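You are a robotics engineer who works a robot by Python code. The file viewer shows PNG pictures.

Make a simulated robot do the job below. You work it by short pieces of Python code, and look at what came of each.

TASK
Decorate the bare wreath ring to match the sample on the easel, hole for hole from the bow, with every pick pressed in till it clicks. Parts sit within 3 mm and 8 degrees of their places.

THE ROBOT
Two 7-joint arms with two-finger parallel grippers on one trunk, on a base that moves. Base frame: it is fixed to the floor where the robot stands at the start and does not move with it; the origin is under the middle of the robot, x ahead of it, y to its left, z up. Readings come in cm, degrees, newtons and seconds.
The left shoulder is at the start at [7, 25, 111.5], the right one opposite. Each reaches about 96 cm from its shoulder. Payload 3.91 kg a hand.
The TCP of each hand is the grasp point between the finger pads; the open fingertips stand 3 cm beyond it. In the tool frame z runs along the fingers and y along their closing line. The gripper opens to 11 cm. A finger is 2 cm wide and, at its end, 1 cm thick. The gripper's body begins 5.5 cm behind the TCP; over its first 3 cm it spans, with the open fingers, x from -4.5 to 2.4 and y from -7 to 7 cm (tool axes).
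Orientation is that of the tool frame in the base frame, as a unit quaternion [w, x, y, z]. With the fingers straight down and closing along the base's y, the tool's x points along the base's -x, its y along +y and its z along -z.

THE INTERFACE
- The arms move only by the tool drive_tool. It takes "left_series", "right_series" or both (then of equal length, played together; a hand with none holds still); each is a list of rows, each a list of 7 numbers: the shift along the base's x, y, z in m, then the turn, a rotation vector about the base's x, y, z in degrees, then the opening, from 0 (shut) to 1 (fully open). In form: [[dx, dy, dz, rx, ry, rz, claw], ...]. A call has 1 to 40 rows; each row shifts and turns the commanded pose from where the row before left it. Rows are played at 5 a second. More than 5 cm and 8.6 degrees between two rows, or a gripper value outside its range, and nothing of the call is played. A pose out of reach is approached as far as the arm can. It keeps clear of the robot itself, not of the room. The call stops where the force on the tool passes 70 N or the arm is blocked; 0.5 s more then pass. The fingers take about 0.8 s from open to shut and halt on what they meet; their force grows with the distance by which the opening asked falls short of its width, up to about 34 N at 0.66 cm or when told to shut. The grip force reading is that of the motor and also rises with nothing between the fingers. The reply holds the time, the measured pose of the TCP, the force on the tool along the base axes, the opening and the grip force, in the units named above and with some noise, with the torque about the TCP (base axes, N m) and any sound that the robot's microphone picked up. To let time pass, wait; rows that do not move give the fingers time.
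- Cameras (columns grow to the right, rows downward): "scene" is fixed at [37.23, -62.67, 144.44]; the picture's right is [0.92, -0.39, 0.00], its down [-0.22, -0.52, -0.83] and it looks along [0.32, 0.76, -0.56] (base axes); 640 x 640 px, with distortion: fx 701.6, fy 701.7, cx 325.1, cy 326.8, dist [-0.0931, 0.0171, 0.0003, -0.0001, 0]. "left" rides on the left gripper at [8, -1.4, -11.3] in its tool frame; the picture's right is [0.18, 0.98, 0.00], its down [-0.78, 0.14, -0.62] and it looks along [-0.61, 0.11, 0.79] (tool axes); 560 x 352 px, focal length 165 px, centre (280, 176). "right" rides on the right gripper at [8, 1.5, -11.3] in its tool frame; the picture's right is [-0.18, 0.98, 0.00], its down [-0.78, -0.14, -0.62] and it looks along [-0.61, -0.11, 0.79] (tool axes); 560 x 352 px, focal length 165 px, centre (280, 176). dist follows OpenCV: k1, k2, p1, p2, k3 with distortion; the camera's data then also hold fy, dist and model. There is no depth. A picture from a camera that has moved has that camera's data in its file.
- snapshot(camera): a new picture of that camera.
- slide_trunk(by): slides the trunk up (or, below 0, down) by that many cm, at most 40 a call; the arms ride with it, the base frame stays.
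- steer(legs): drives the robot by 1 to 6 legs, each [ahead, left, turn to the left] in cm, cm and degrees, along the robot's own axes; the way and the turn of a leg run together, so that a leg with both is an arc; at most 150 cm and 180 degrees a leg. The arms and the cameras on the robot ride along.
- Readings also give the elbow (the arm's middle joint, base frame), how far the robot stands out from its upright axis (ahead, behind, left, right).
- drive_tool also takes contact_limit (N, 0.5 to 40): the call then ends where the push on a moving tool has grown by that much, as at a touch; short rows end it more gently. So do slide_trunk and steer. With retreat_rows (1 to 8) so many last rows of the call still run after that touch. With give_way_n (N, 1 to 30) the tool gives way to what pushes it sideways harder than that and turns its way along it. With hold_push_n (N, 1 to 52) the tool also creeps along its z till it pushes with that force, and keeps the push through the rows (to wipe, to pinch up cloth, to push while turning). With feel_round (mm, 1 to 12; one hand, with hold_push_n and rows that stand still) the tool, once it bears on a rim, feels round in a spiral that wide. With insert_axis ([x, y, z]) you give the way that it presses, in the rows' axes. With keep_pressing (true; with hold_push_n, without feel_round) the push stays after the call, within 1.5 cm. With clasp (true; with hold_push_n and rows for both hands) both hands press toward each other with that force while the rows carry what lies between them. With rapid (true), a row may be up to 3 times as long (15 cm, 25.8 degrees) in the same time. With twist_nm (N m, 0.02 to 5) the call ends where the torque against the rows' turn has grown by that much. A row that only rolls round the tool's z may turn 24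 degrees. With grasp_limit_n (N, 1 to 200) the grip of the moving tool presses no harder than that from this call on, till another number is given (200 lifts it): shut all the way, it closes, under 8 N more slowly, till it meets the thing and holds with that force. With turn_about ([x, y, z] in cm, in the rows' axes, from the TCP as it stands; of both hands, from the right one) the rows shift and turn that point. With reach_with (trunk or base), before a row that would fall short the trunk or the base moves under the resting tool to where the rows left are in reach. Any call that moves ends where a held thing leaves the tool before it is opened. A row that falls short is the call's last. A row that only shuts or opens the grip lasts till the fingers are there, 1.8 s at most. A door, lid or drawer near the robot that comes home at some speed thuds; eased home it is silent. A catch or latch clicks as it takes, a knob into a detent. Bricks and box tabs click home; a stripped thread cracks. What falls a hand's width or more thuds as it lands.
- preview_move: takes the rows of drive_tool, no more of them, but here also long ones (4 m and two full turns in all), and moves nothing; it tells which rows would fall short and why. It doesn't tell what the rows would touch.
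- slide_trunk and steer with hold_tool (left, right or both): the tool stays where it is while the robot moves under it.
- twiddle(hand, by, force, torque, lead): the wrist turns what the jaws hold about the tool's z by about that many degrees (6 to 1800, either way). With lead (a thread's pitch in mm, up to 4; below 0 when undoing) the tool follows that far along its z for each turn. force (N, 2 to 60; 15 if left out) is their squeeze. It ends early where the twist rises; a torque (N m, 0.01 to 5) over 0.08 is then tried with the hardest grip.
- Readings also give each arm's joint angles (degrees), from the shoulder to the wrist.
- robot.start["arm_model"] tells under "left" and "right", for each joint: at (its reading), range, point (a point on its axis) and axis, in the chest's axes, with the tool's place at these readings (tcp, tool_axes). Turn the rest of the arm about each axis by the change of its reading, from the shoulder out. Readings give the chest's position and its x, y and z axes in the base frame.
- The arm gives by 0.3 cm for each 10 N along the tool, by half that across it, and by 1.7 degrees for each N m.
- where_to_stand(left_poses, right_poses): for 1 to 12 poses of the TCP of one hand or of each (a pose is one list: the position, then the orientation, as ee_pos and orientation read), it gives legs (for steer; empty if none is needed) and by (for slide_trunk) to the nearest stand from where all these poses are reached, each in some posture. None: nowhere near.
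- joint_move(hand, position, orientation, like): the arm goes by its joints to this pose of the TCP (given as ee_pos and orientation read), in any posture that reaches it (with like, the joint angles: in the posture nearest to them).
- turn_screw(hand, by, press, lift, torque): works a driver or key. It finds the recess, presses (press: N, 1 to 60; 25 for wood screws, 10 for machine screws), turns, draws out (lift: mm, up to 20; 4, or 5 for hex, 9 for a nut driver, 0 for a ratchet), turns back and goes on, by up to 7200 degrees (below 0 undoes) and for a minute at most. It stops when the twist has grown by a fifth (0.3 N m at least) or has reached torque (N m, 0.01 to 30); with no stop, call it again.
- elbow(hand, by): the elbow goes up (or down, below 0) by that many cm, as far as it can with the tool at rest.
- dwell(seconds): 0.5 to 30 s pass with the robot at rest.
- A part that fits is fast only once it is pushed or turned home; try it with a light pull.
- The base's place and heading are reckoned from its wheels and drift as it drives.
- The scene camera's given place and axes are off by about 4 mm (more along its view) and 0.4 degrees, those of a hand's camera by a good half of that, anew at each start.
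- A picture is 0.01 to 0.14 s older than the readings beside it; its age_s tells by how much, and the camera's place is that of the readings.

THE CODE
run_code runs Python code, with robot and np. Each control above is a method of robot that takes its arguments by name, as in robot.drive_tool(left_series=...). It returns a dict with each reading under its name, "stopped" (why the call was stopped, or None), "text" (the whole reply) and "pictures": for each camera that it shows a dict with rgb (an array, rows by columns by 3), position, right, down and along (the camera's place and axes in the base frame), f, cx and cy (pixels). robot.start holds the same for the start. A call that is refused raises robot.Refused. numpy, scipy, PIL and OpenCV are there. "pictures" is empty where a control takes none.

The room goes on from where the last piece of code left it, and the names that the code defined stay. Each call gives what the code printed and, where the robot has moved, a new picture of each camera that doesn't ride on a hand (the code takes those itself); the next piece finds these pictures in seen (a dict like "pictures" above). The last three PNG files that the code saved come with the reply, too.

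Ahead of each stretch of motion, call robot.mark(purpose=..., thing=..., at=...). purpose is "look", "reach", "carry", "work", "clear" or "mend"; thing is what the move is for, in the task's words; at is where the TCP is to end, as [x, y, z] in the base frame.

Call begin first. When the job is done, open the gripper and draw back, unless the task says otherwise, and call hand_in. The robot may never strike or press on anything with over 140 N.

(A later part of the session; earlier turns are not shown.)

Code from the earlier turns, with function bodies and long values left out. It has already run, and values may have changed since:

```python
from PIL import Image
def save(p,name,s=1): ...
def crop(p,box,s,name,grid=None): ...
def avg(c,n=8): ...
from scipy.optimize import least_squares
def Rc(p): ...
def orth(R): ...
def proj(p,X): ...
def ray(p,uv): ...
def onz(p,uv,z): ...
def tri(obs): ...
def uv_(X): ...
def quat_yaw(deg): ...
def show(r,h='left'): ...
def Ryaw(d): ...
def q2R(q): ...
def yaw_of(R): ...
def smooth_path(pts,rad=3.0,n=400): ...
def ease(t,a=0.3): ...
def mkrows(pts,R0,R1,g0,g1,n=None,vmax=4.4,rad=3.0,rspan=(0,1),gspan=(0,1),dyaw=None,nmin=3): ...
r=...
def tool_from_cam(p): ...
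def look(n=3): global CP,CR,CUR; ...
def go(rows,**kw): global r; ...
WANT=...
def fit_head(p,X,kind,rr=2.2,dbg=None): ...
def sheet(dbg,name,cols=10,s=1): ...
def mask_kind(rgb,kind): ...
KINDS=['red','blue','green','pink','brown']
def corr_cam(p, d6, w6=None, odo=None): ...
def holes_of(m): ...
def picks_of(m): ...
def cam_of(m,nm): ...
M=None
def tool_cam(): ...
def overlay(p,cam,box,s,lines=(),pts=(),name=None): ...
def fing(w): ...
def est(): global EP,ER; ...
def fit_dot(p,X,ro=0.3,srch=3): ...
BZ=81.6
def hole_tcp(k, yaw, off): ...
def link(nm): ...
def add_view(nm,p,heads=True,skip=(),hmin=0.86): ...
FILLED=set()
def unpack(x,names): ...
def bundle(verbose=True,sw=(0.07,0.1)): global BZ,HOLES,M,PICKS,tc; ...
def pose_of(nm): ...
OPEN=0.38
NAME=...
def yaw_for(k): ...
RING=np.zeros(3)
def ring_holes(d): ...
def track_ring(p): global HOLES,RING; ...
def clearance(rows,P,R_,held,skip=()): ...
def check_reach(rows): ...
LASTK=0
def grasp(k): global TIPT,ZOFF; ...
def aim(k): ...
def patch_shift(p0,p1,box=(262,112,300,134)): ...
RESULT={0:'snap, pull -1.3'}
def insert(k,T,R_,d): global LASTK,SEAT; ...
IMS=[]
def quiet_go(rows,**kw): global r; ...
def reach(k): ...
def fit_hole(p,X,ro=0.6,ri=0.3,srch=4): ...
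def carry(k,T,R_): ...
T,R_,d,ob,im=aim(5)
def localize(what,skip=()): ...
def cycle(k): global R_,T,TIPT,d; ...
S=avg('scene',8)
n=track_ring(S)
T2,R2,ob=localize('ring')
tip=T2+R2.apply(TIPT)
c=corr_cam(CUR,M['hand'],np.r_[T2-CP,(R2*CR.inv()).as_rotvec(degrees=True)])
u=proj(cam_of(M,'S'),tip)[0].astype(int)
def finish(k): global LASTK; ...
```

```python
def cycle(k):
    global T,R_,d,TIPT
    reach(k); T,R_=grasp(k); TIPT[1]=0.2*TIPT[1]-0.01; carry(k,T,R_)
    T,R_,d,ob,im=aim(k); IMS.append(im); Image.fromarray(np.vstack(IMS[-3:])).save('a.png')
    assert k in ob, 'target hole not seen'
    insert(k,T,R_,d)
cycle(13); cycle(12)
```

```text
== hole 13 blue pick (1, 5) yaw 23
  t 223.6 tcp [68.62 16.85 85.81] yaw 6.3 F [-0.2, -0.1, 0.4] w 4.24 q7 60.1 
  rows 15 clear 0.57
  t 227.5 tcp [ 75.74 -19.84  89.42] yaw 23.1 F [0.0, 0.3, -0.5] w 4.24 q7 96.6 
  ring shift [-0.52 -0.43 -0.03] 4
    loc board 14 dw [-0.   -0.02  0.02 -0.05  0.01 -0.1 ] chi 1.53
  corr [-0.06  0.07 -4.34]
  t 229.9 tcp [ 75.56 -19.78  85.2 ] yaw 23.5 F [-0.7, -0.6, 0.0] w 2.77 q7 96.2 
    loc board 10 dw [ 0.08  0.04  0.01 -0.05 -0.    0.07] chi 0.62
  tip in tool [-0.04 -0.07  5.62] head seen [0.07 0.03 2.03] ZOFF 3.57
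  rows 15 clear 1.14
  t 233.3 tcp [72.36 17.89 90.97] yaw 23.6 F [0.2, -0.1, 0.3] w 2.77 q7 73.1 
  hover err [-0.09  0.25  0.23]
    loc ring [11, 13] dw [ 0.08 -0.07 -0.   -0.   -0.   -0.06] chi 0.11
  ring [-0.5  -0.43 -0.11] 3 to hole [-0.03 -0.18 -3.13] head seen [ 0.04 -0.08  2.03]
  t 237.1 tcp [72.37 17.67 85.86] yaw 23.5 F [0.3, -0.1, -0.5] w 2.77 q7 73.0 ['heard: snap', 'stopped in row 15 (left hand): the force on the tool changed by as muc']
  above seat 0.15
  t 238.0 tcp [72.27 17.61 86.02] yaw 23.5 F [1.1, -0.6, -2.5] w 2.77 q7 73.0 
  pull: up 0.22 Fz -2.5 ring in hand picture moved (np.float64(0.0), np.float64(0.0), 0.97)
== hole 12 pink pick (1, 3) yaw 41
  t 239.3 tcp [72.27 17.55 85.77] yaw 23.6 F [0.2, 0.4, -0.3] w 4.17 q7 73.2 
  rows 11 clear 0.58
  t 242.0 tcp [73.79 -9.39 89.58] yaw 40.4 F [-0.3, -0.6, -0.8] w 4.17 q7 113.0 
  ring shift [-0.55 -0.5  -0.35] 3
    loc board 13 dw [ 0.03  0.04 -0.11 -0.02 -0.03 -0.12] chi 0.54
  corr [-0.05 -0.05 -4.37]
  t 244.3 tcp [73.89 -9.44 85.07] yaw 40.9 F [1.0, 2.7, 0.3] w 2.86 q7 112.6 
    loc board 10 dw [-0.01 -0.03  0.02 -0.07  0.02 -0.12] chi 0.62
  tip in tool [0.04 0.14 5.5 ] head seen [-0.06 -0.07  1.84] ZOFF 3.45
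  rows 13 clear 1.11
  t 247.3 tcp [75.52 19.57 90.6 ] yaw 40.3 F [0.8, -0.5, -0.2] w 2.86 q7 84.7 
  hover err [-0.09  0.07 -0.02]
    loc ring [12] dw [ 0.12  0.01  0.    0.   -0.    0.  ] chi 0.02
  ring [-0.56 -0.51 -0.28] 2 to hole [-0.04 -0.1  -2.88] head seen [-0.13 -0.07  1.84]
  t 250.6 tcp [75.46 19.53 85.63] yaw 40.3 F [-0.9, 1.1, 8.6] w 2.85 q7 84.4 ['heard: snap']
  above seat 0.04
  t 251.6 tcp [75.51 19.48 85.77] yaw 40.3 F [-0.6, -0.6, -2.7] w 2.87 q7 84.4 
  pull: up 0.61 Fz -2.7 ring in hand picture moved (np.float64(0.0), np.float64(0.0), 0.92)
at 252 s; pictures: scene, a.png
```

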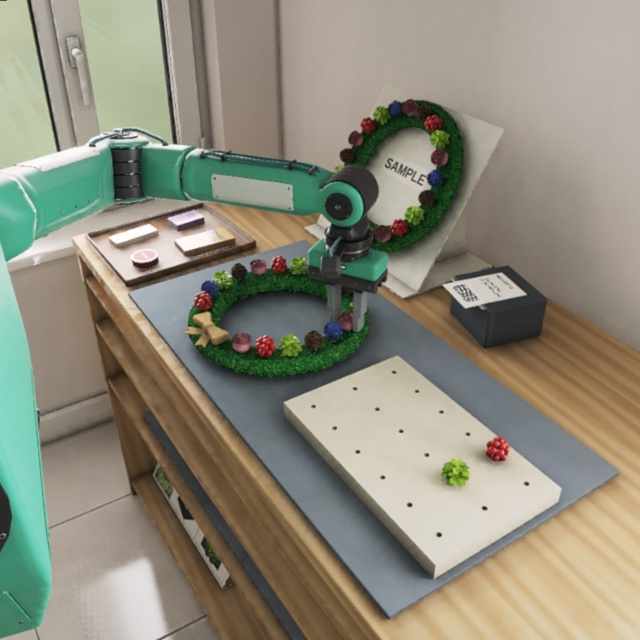

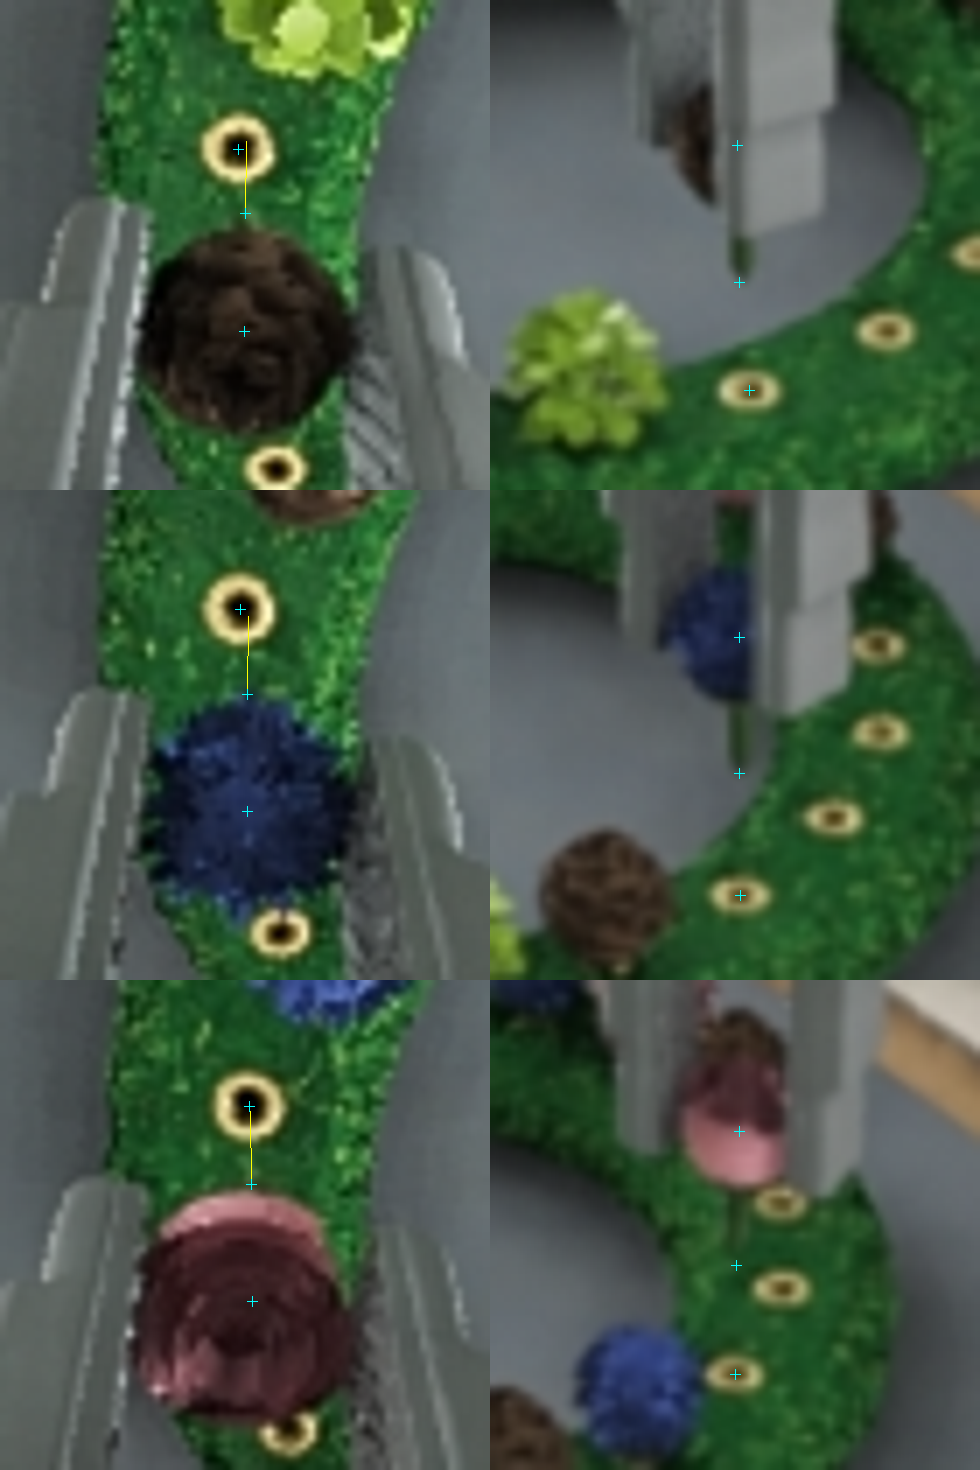

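```python
cycle(11); cycle(10)
```

```text
== hole 11 green pick (1, 4) yaw 58
  t 252.6 tcp [75.52 19.36 85.73] yaw 40.5 F [0.3, -0.7, 0.6] w 4.14 q7 84.4 
  rows 14 clear 0.59
  t 255.7 tcp [ 74.7  -14.55  89.49] yaw 57.6 F [-0.8, -0.6, -0.2] w 4.14 q7 130.9 
  ring shift [-0.55 -0.54 -0.38] 1
    loc board 8 dw [-0.01 -0.   -0.   -0.06 -0.01 -0.06] chi 0.50
  corr [ 0.02 -0.04 -4.39]
  t 258.0 tcp [ 74.67 -14.56  85.11] yaw 57.6 F [0.1, -0.6, 0.2] w 2.77 q7 130.2 
    loc board 5 dw [-0.07  0.1   0.02 -0.06 -0.03 -0.09] chi 0.49
  tip in tool [ 0.05 -0.17  5.55] head seen [ 0.14 -0.04  2.15] ZOFF 3.50
  rows 15 clear 2.53
  t 261.4 tcp [78.05 22.17 90.75] yaw 57.9 F [-0.1, -0.3, -0.3] w 2.77 q7 96.8 
  hover err [ 0.05 -0.14  0.08]
    loc ring [11] dw [-0.05 -0.   -0.   -0.    0.    0.  ] chi 0.01
  ring [-0.55 -0.53 -0.36] 1 to hole [ 0.    0.14 -2.98] head seen [ 0.33 -0.09  2.15]
  t 265.3 tcp [78.06 22.2  85.71] yaw 57.9 F [-0.1, 0.9, 1.6] w 2.77 q7 96.2 ['heard: snap', 'stopped in row 15 (left hand): the force on the tool changed by as muc']
  above seat 0.08
  t 266.2 tcp [78.14 22.4  85.93] yaw 58.1 F [0.1, 0.6, -2.0] w 2.77 q7 96.2 
  pull: up 0.29 Fz -2.0 ring in hand picture moved (np.float64(0.0), np.float64(0.0), 0.93)
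== hole 10 red pick (2, 4) yaw 68
  t 266.9 tcp [78.19 22.37 85.86] yaw 58.1 F [0.1, -0.2, -0.8] w 4.16 q7 96.2 
  rows 14 clear 0.58
  t 270.8 tcp [ 81.41 -13.26  89.74] yaw 68.0 F [0.3, 0.8, 1.3] w 4.16 q7 130.4 
  ring shift [-0.55 -0.53 -0.36] 0
    loc board 13 dw [-0.1   0.03 -0.01 -0.06  0.02 -0.04] chi 0.38
  corr [ 0.27 -0.11 -4.63]
  t 273.3 tcp [ 81.61 -13.36  85.08] yaw 68.0 F [-0.3, -1.6, 0.6] w 2.83 q7 129.5 
    loc board 9 dw [-0.11  0.12 -0.06 -0.09  0.   -0.13] chi 0.65
  tip in tool [ 0.07 -0.11  5.43] head seen [ 0.01 -0.06  1.96] ZOFF 3.38
  rows 16 clear 2.37
  t 277.6 tcp [79.87 25.45 90.53] yaw 68.0 F [-0.5, 0.3, 0.9] w 2.83 q7 100.9 
  hover err [ 0.34 -0.27 -0.02]
    loc ring [10] dw [-0.17 -0.11 -0.   -0.    0.    0.  ] chi 0.03
  ring [-0.55 -0.53 -0.36] 0 to hole [-0.18  0.38 -2.88] head seen [-0.25  0.11  1.96]
  t 280.9 tcp [79.67 25.82 85.51] yaw 68.0 F [1.4, 0.7, 7.3] w 2.83 q7 100.1 ['heard: snap']
  above seat -0.01
  t 281.7 tcp [79.67 25.82 85.51] yaw 68.0 F [0.2, 0.1, 0.2] w 2.83 q7 100.1 
  pull: up 0.55 Fz 0.2 ring in hand picture moved (np.float64(0.0), np.float64(0.0), 1.0)
at 282 s; pictures: scene, a.png
```

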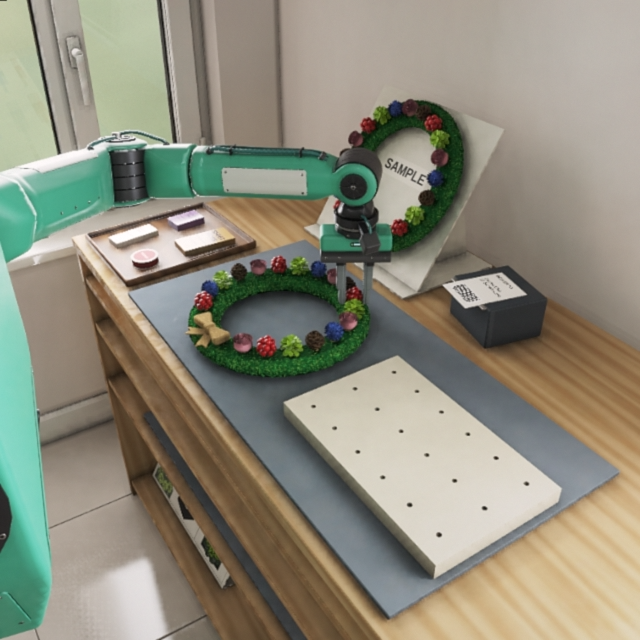

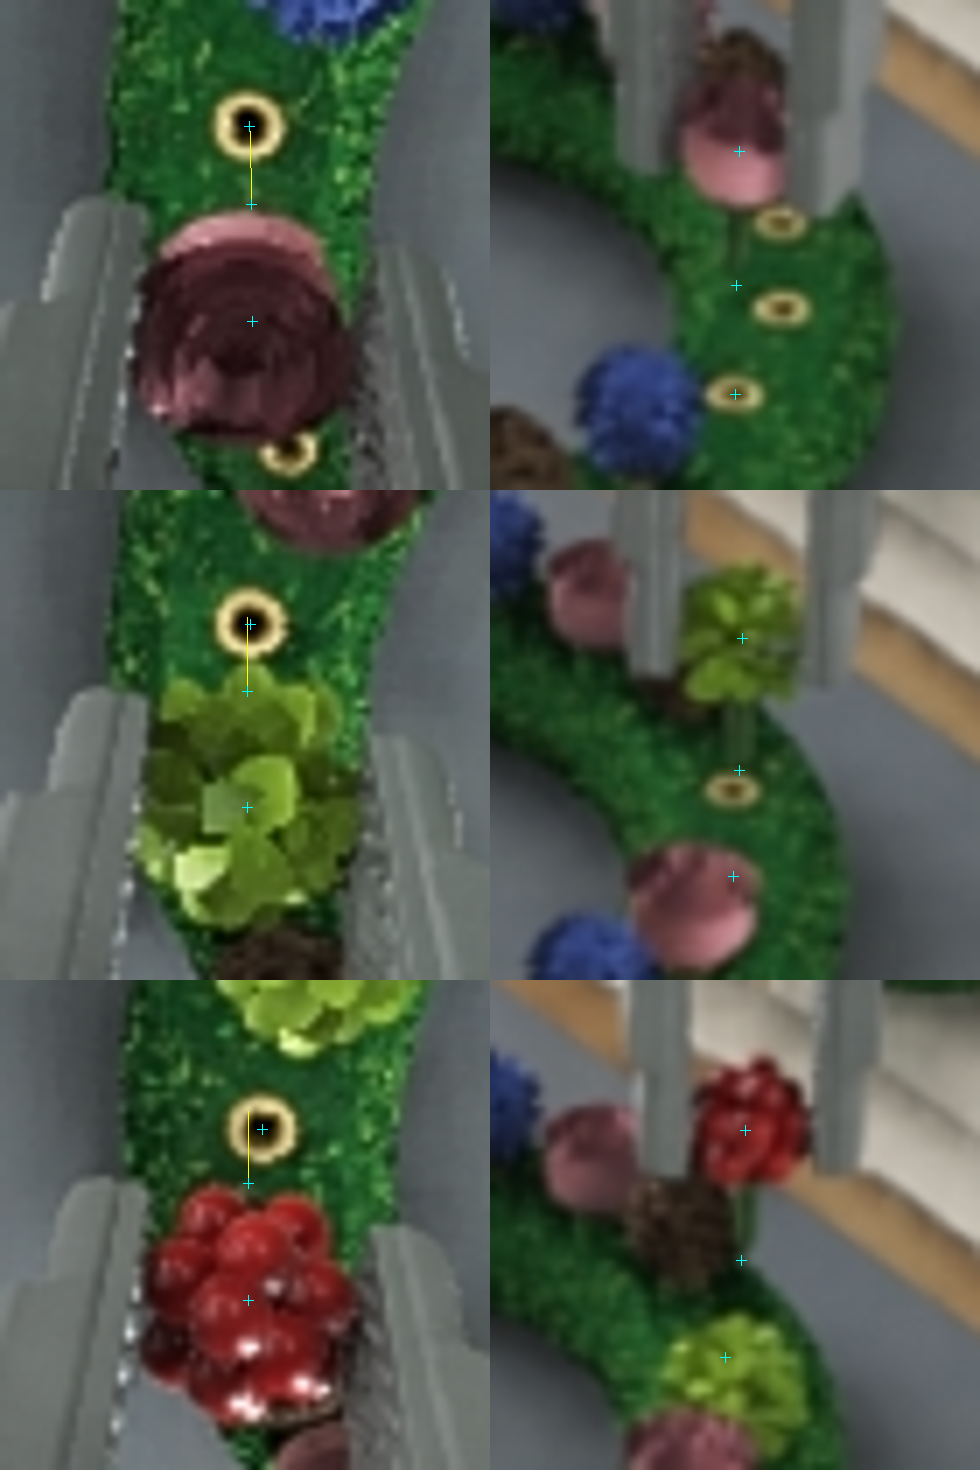

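```python
p0=CUR; S_a=avg('scene',4)
robot.mark(purpose='work',thing=NAME['red'],at=[79.7,25.8,85.7])
quiet_go([[0,0,0.0011,0,0,0,0]]*2+[[0,0,0,0,0,0,0]]*2)
print(patch_shift(p0,CUR))
```

```text
t 282.6 tcp [79.54 25.91 85.82] yaw 68.0 F [0.8, -0.6, -2.4] w 2.83 q7 100.2 
(np.float64(0.0), np.float64(0.0), 0.99)
at 283 s; pictures: scene
```

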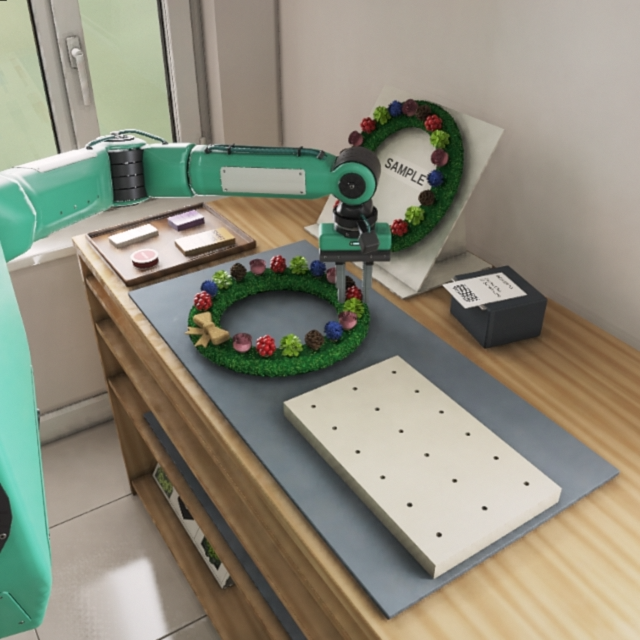

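```python
end=np.array([60.0,27.0,108.0])
robot.mark(purpose='clear',thing='wreath ring',at=end.tolist())
quiet_go([[0,0,-0.002,0,0,0,0],[0,0,0,0,0,0,OPEN]])
rows=mkrows([EP,np.r_[EP[:2],96.0],end],ER,Ryaw(5),OPEN,1.0,rad=6,rspan=(0.25,1),gspan=(0.4,1))
print(len(rows),clearance(rows,np.r_[HOLES[10][:2],EP[2]],ER,False)); check_reach(rows)
quiet_go(rows)
look(6); SF=avg('scene',8)
crop(CUR,(200,30,380,200),7,'a.png'); crop(SF,(175,85,505,395),4,'b.png')
```

```text
t 283.3 tcp [79.48 25.75 85.62] yaw 67.9 F [0.6, -0.9, -0.1] w 4.14 q7 100.3 
13 0.5879734435829915
  t 286.4 tcp [ 59.98  27.1  108.19] yaw 5.2 F [-0.1, 0.3, 0.1] w 10.99 q7 52.5
at 286 s; pictures: scene, a.png, b.png
```

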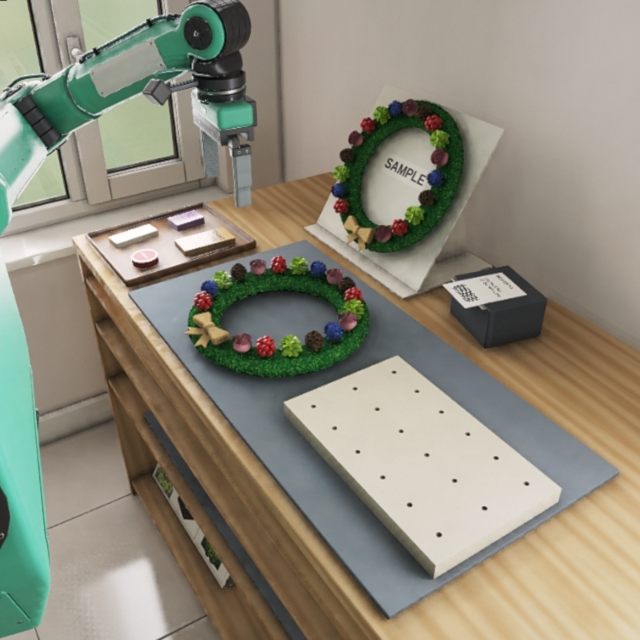

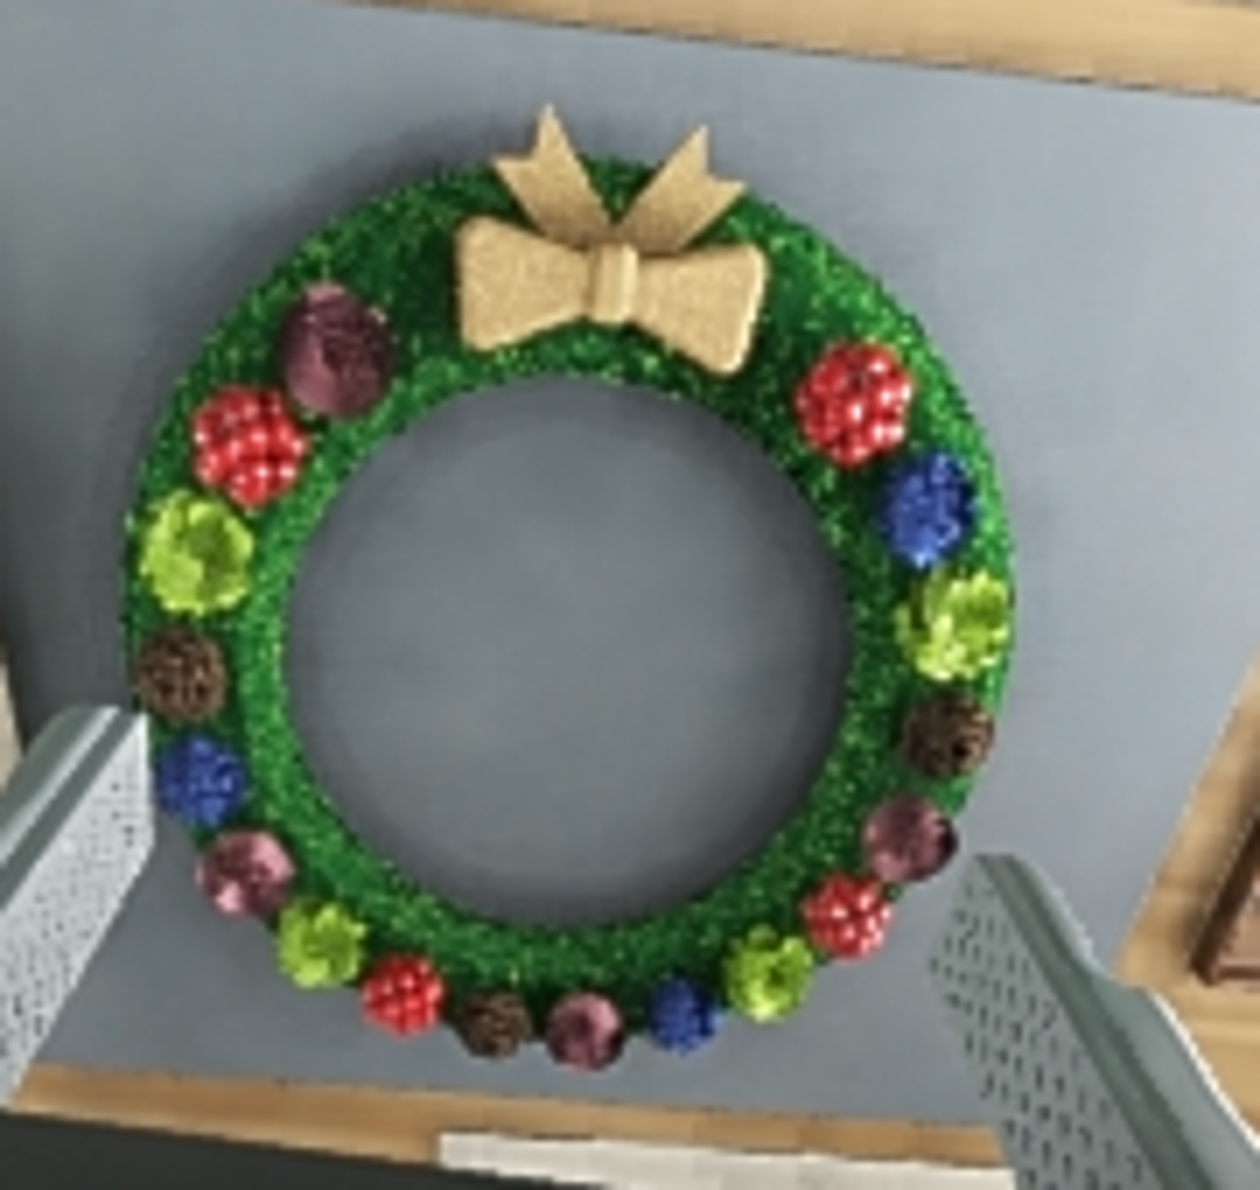

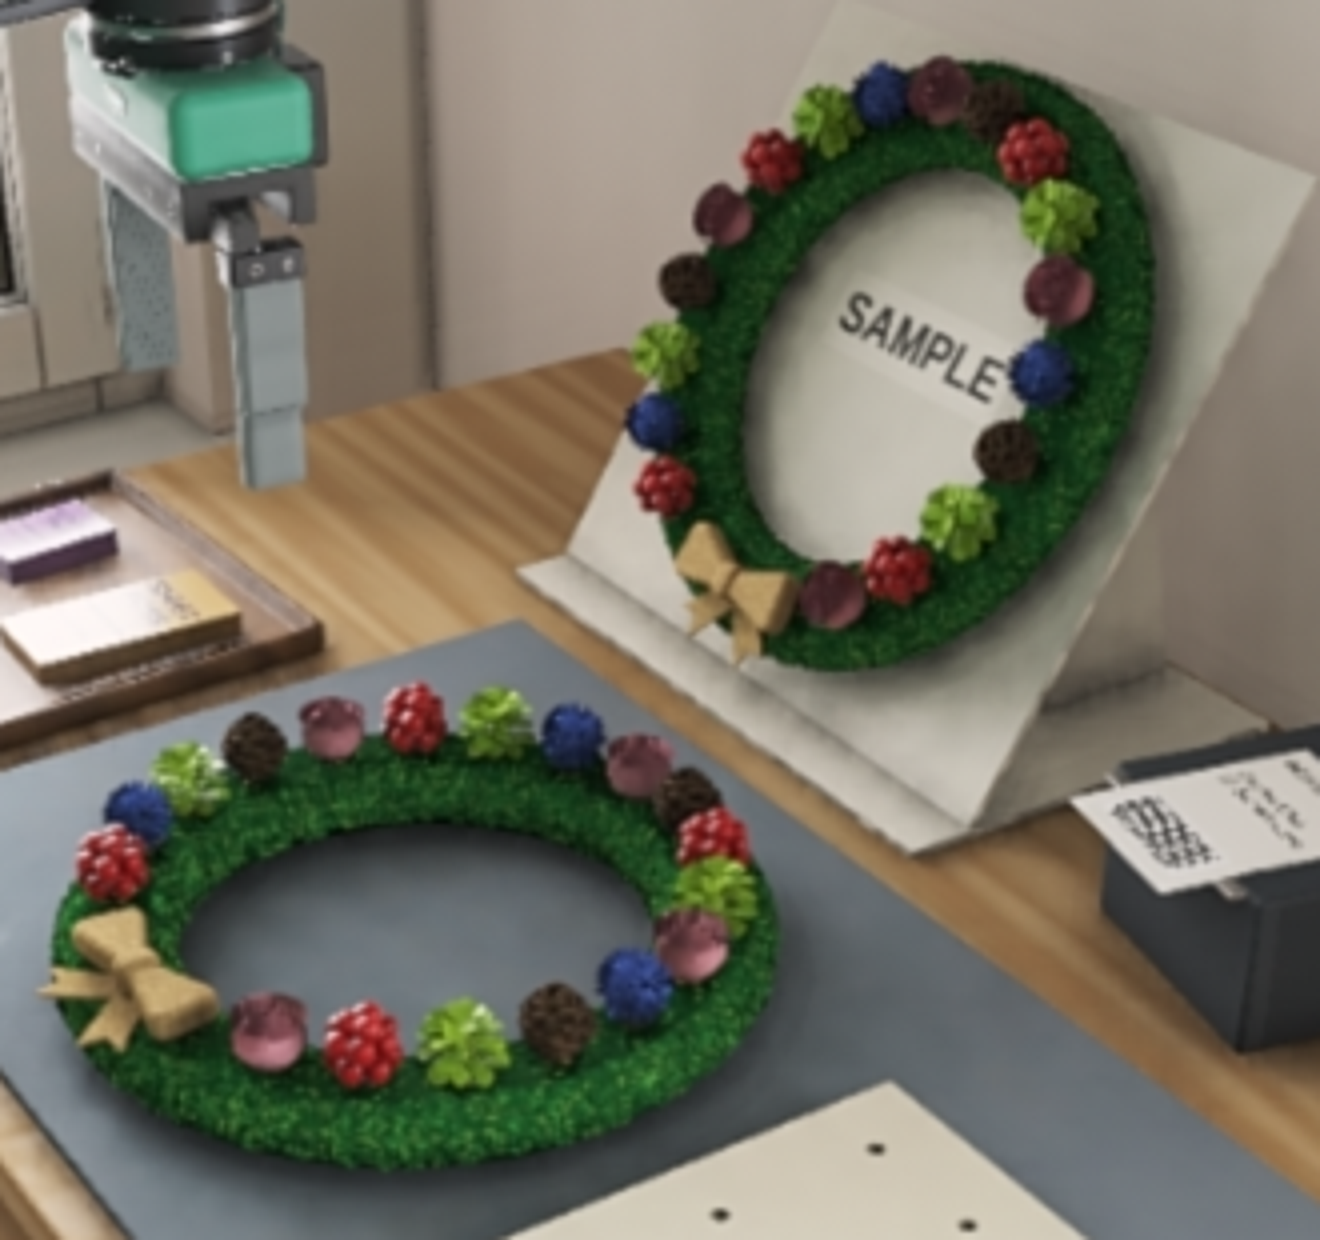

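```python
hl_=np.array([(855,404),(926,510),(954,624),(948,737),(909,839),(847,917),(768,973),(682,1015),(586,1031),(493,1024),(403,996),(321,944),(245,873),(201,782),(182,677),(197,553),(249,447),(336,351)])/7+[200,30]
hs_=np.array([(113,863),(139,814),(190,780),(255,747),(332,728),(414,718),(496,721),(572,736),(640,765),(688,802),(713,843),(716,895),(692,945),(634,986),(558,1023),(463,1043),(363,1045),(269,1031)])/4+[175,85]
cL=corr_cam(CUR,M['hand']); cS=cam_of(M,'S')
X=np.array([tri([(cL,a),(cS,b)])[0] for a,b in zip(hl_,hs_)])
s=least_squares(lambda d:(ring_holes(d)[:,:2]-X[:,:2]).ravel(),RING); Hf=ring_holes(s.x); print('ring shift',s.x)
for k in range(18):
    zexp=Hf[k][2]+M['zk'][KINDS.index(WANT[k])]-BZ
    print(k,WANT[k],'xy off mm %.1f'%(10*np.linalg.norm(X[k,:2]-Hf[k,:2])),'height off mm %.1f'%(10*(X[k,2]-zexp)),RESULT[k][:2] if k else RESULT[k])
```

```text
ring shift [-0.61 -0.35  0.05]
0 red xy off mm 0.2 height off mm 1.1 snap, pull -1.3
1 blue xy off mm 0.5 height off mm 1.7 ('snap', -0.2)
2 green xy off mm 0.3 height off mm 0.1 ('snap', -2.3)
3 brown xy off mm 0.6 height off mm -0.0 ('snap', -1.2)
4 pink xy off mm 1.8 height off mm -2.9 ('snap', -2.5)
5 red xy off mm 0.6 height off mm 0.1 ('snap', -2.2)
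6 green xy off mm 1.2 height off mm 1.5 ('snap', -0.4)
7 blue xy off mm 0.9 height off mm -0.5 ('snap', -0.9)
8 pink xy off mm 0.7 height off mm -2.1 ('snap', -1.6)
9 brown xy off mm 0.6 height off mm -0.6 ('snap', -1.3)
10 red xy off mm 0.6 height off mm 1.2 ('snap', 0.2)
11 green xy off mm 0.5 height off mm 0.1 ('snap', -2.0)
12 pink xy off mm 2.1 height off mm -1.6 ('snap', -2.7)
13 blue xy off mm 0.4 height off mm -0.2 ('snap', -2.5)
14 brown xy off mm 0.8 height off mm -0.8 ('snap', -1.8)
15 green xy off mm 0.9 height off mm 0.0 ('snap', -3.3)
16 red xy off mm 0.4 height off mm 0.3 ('snap', -1.7)
17 pink xy off mm 2.0 height off mm -0.2 ('snap', -0.5)
at 286 s; pictures: none, as the robot has not moved
```

Request:
hand_in()

```text
Handed in.
```

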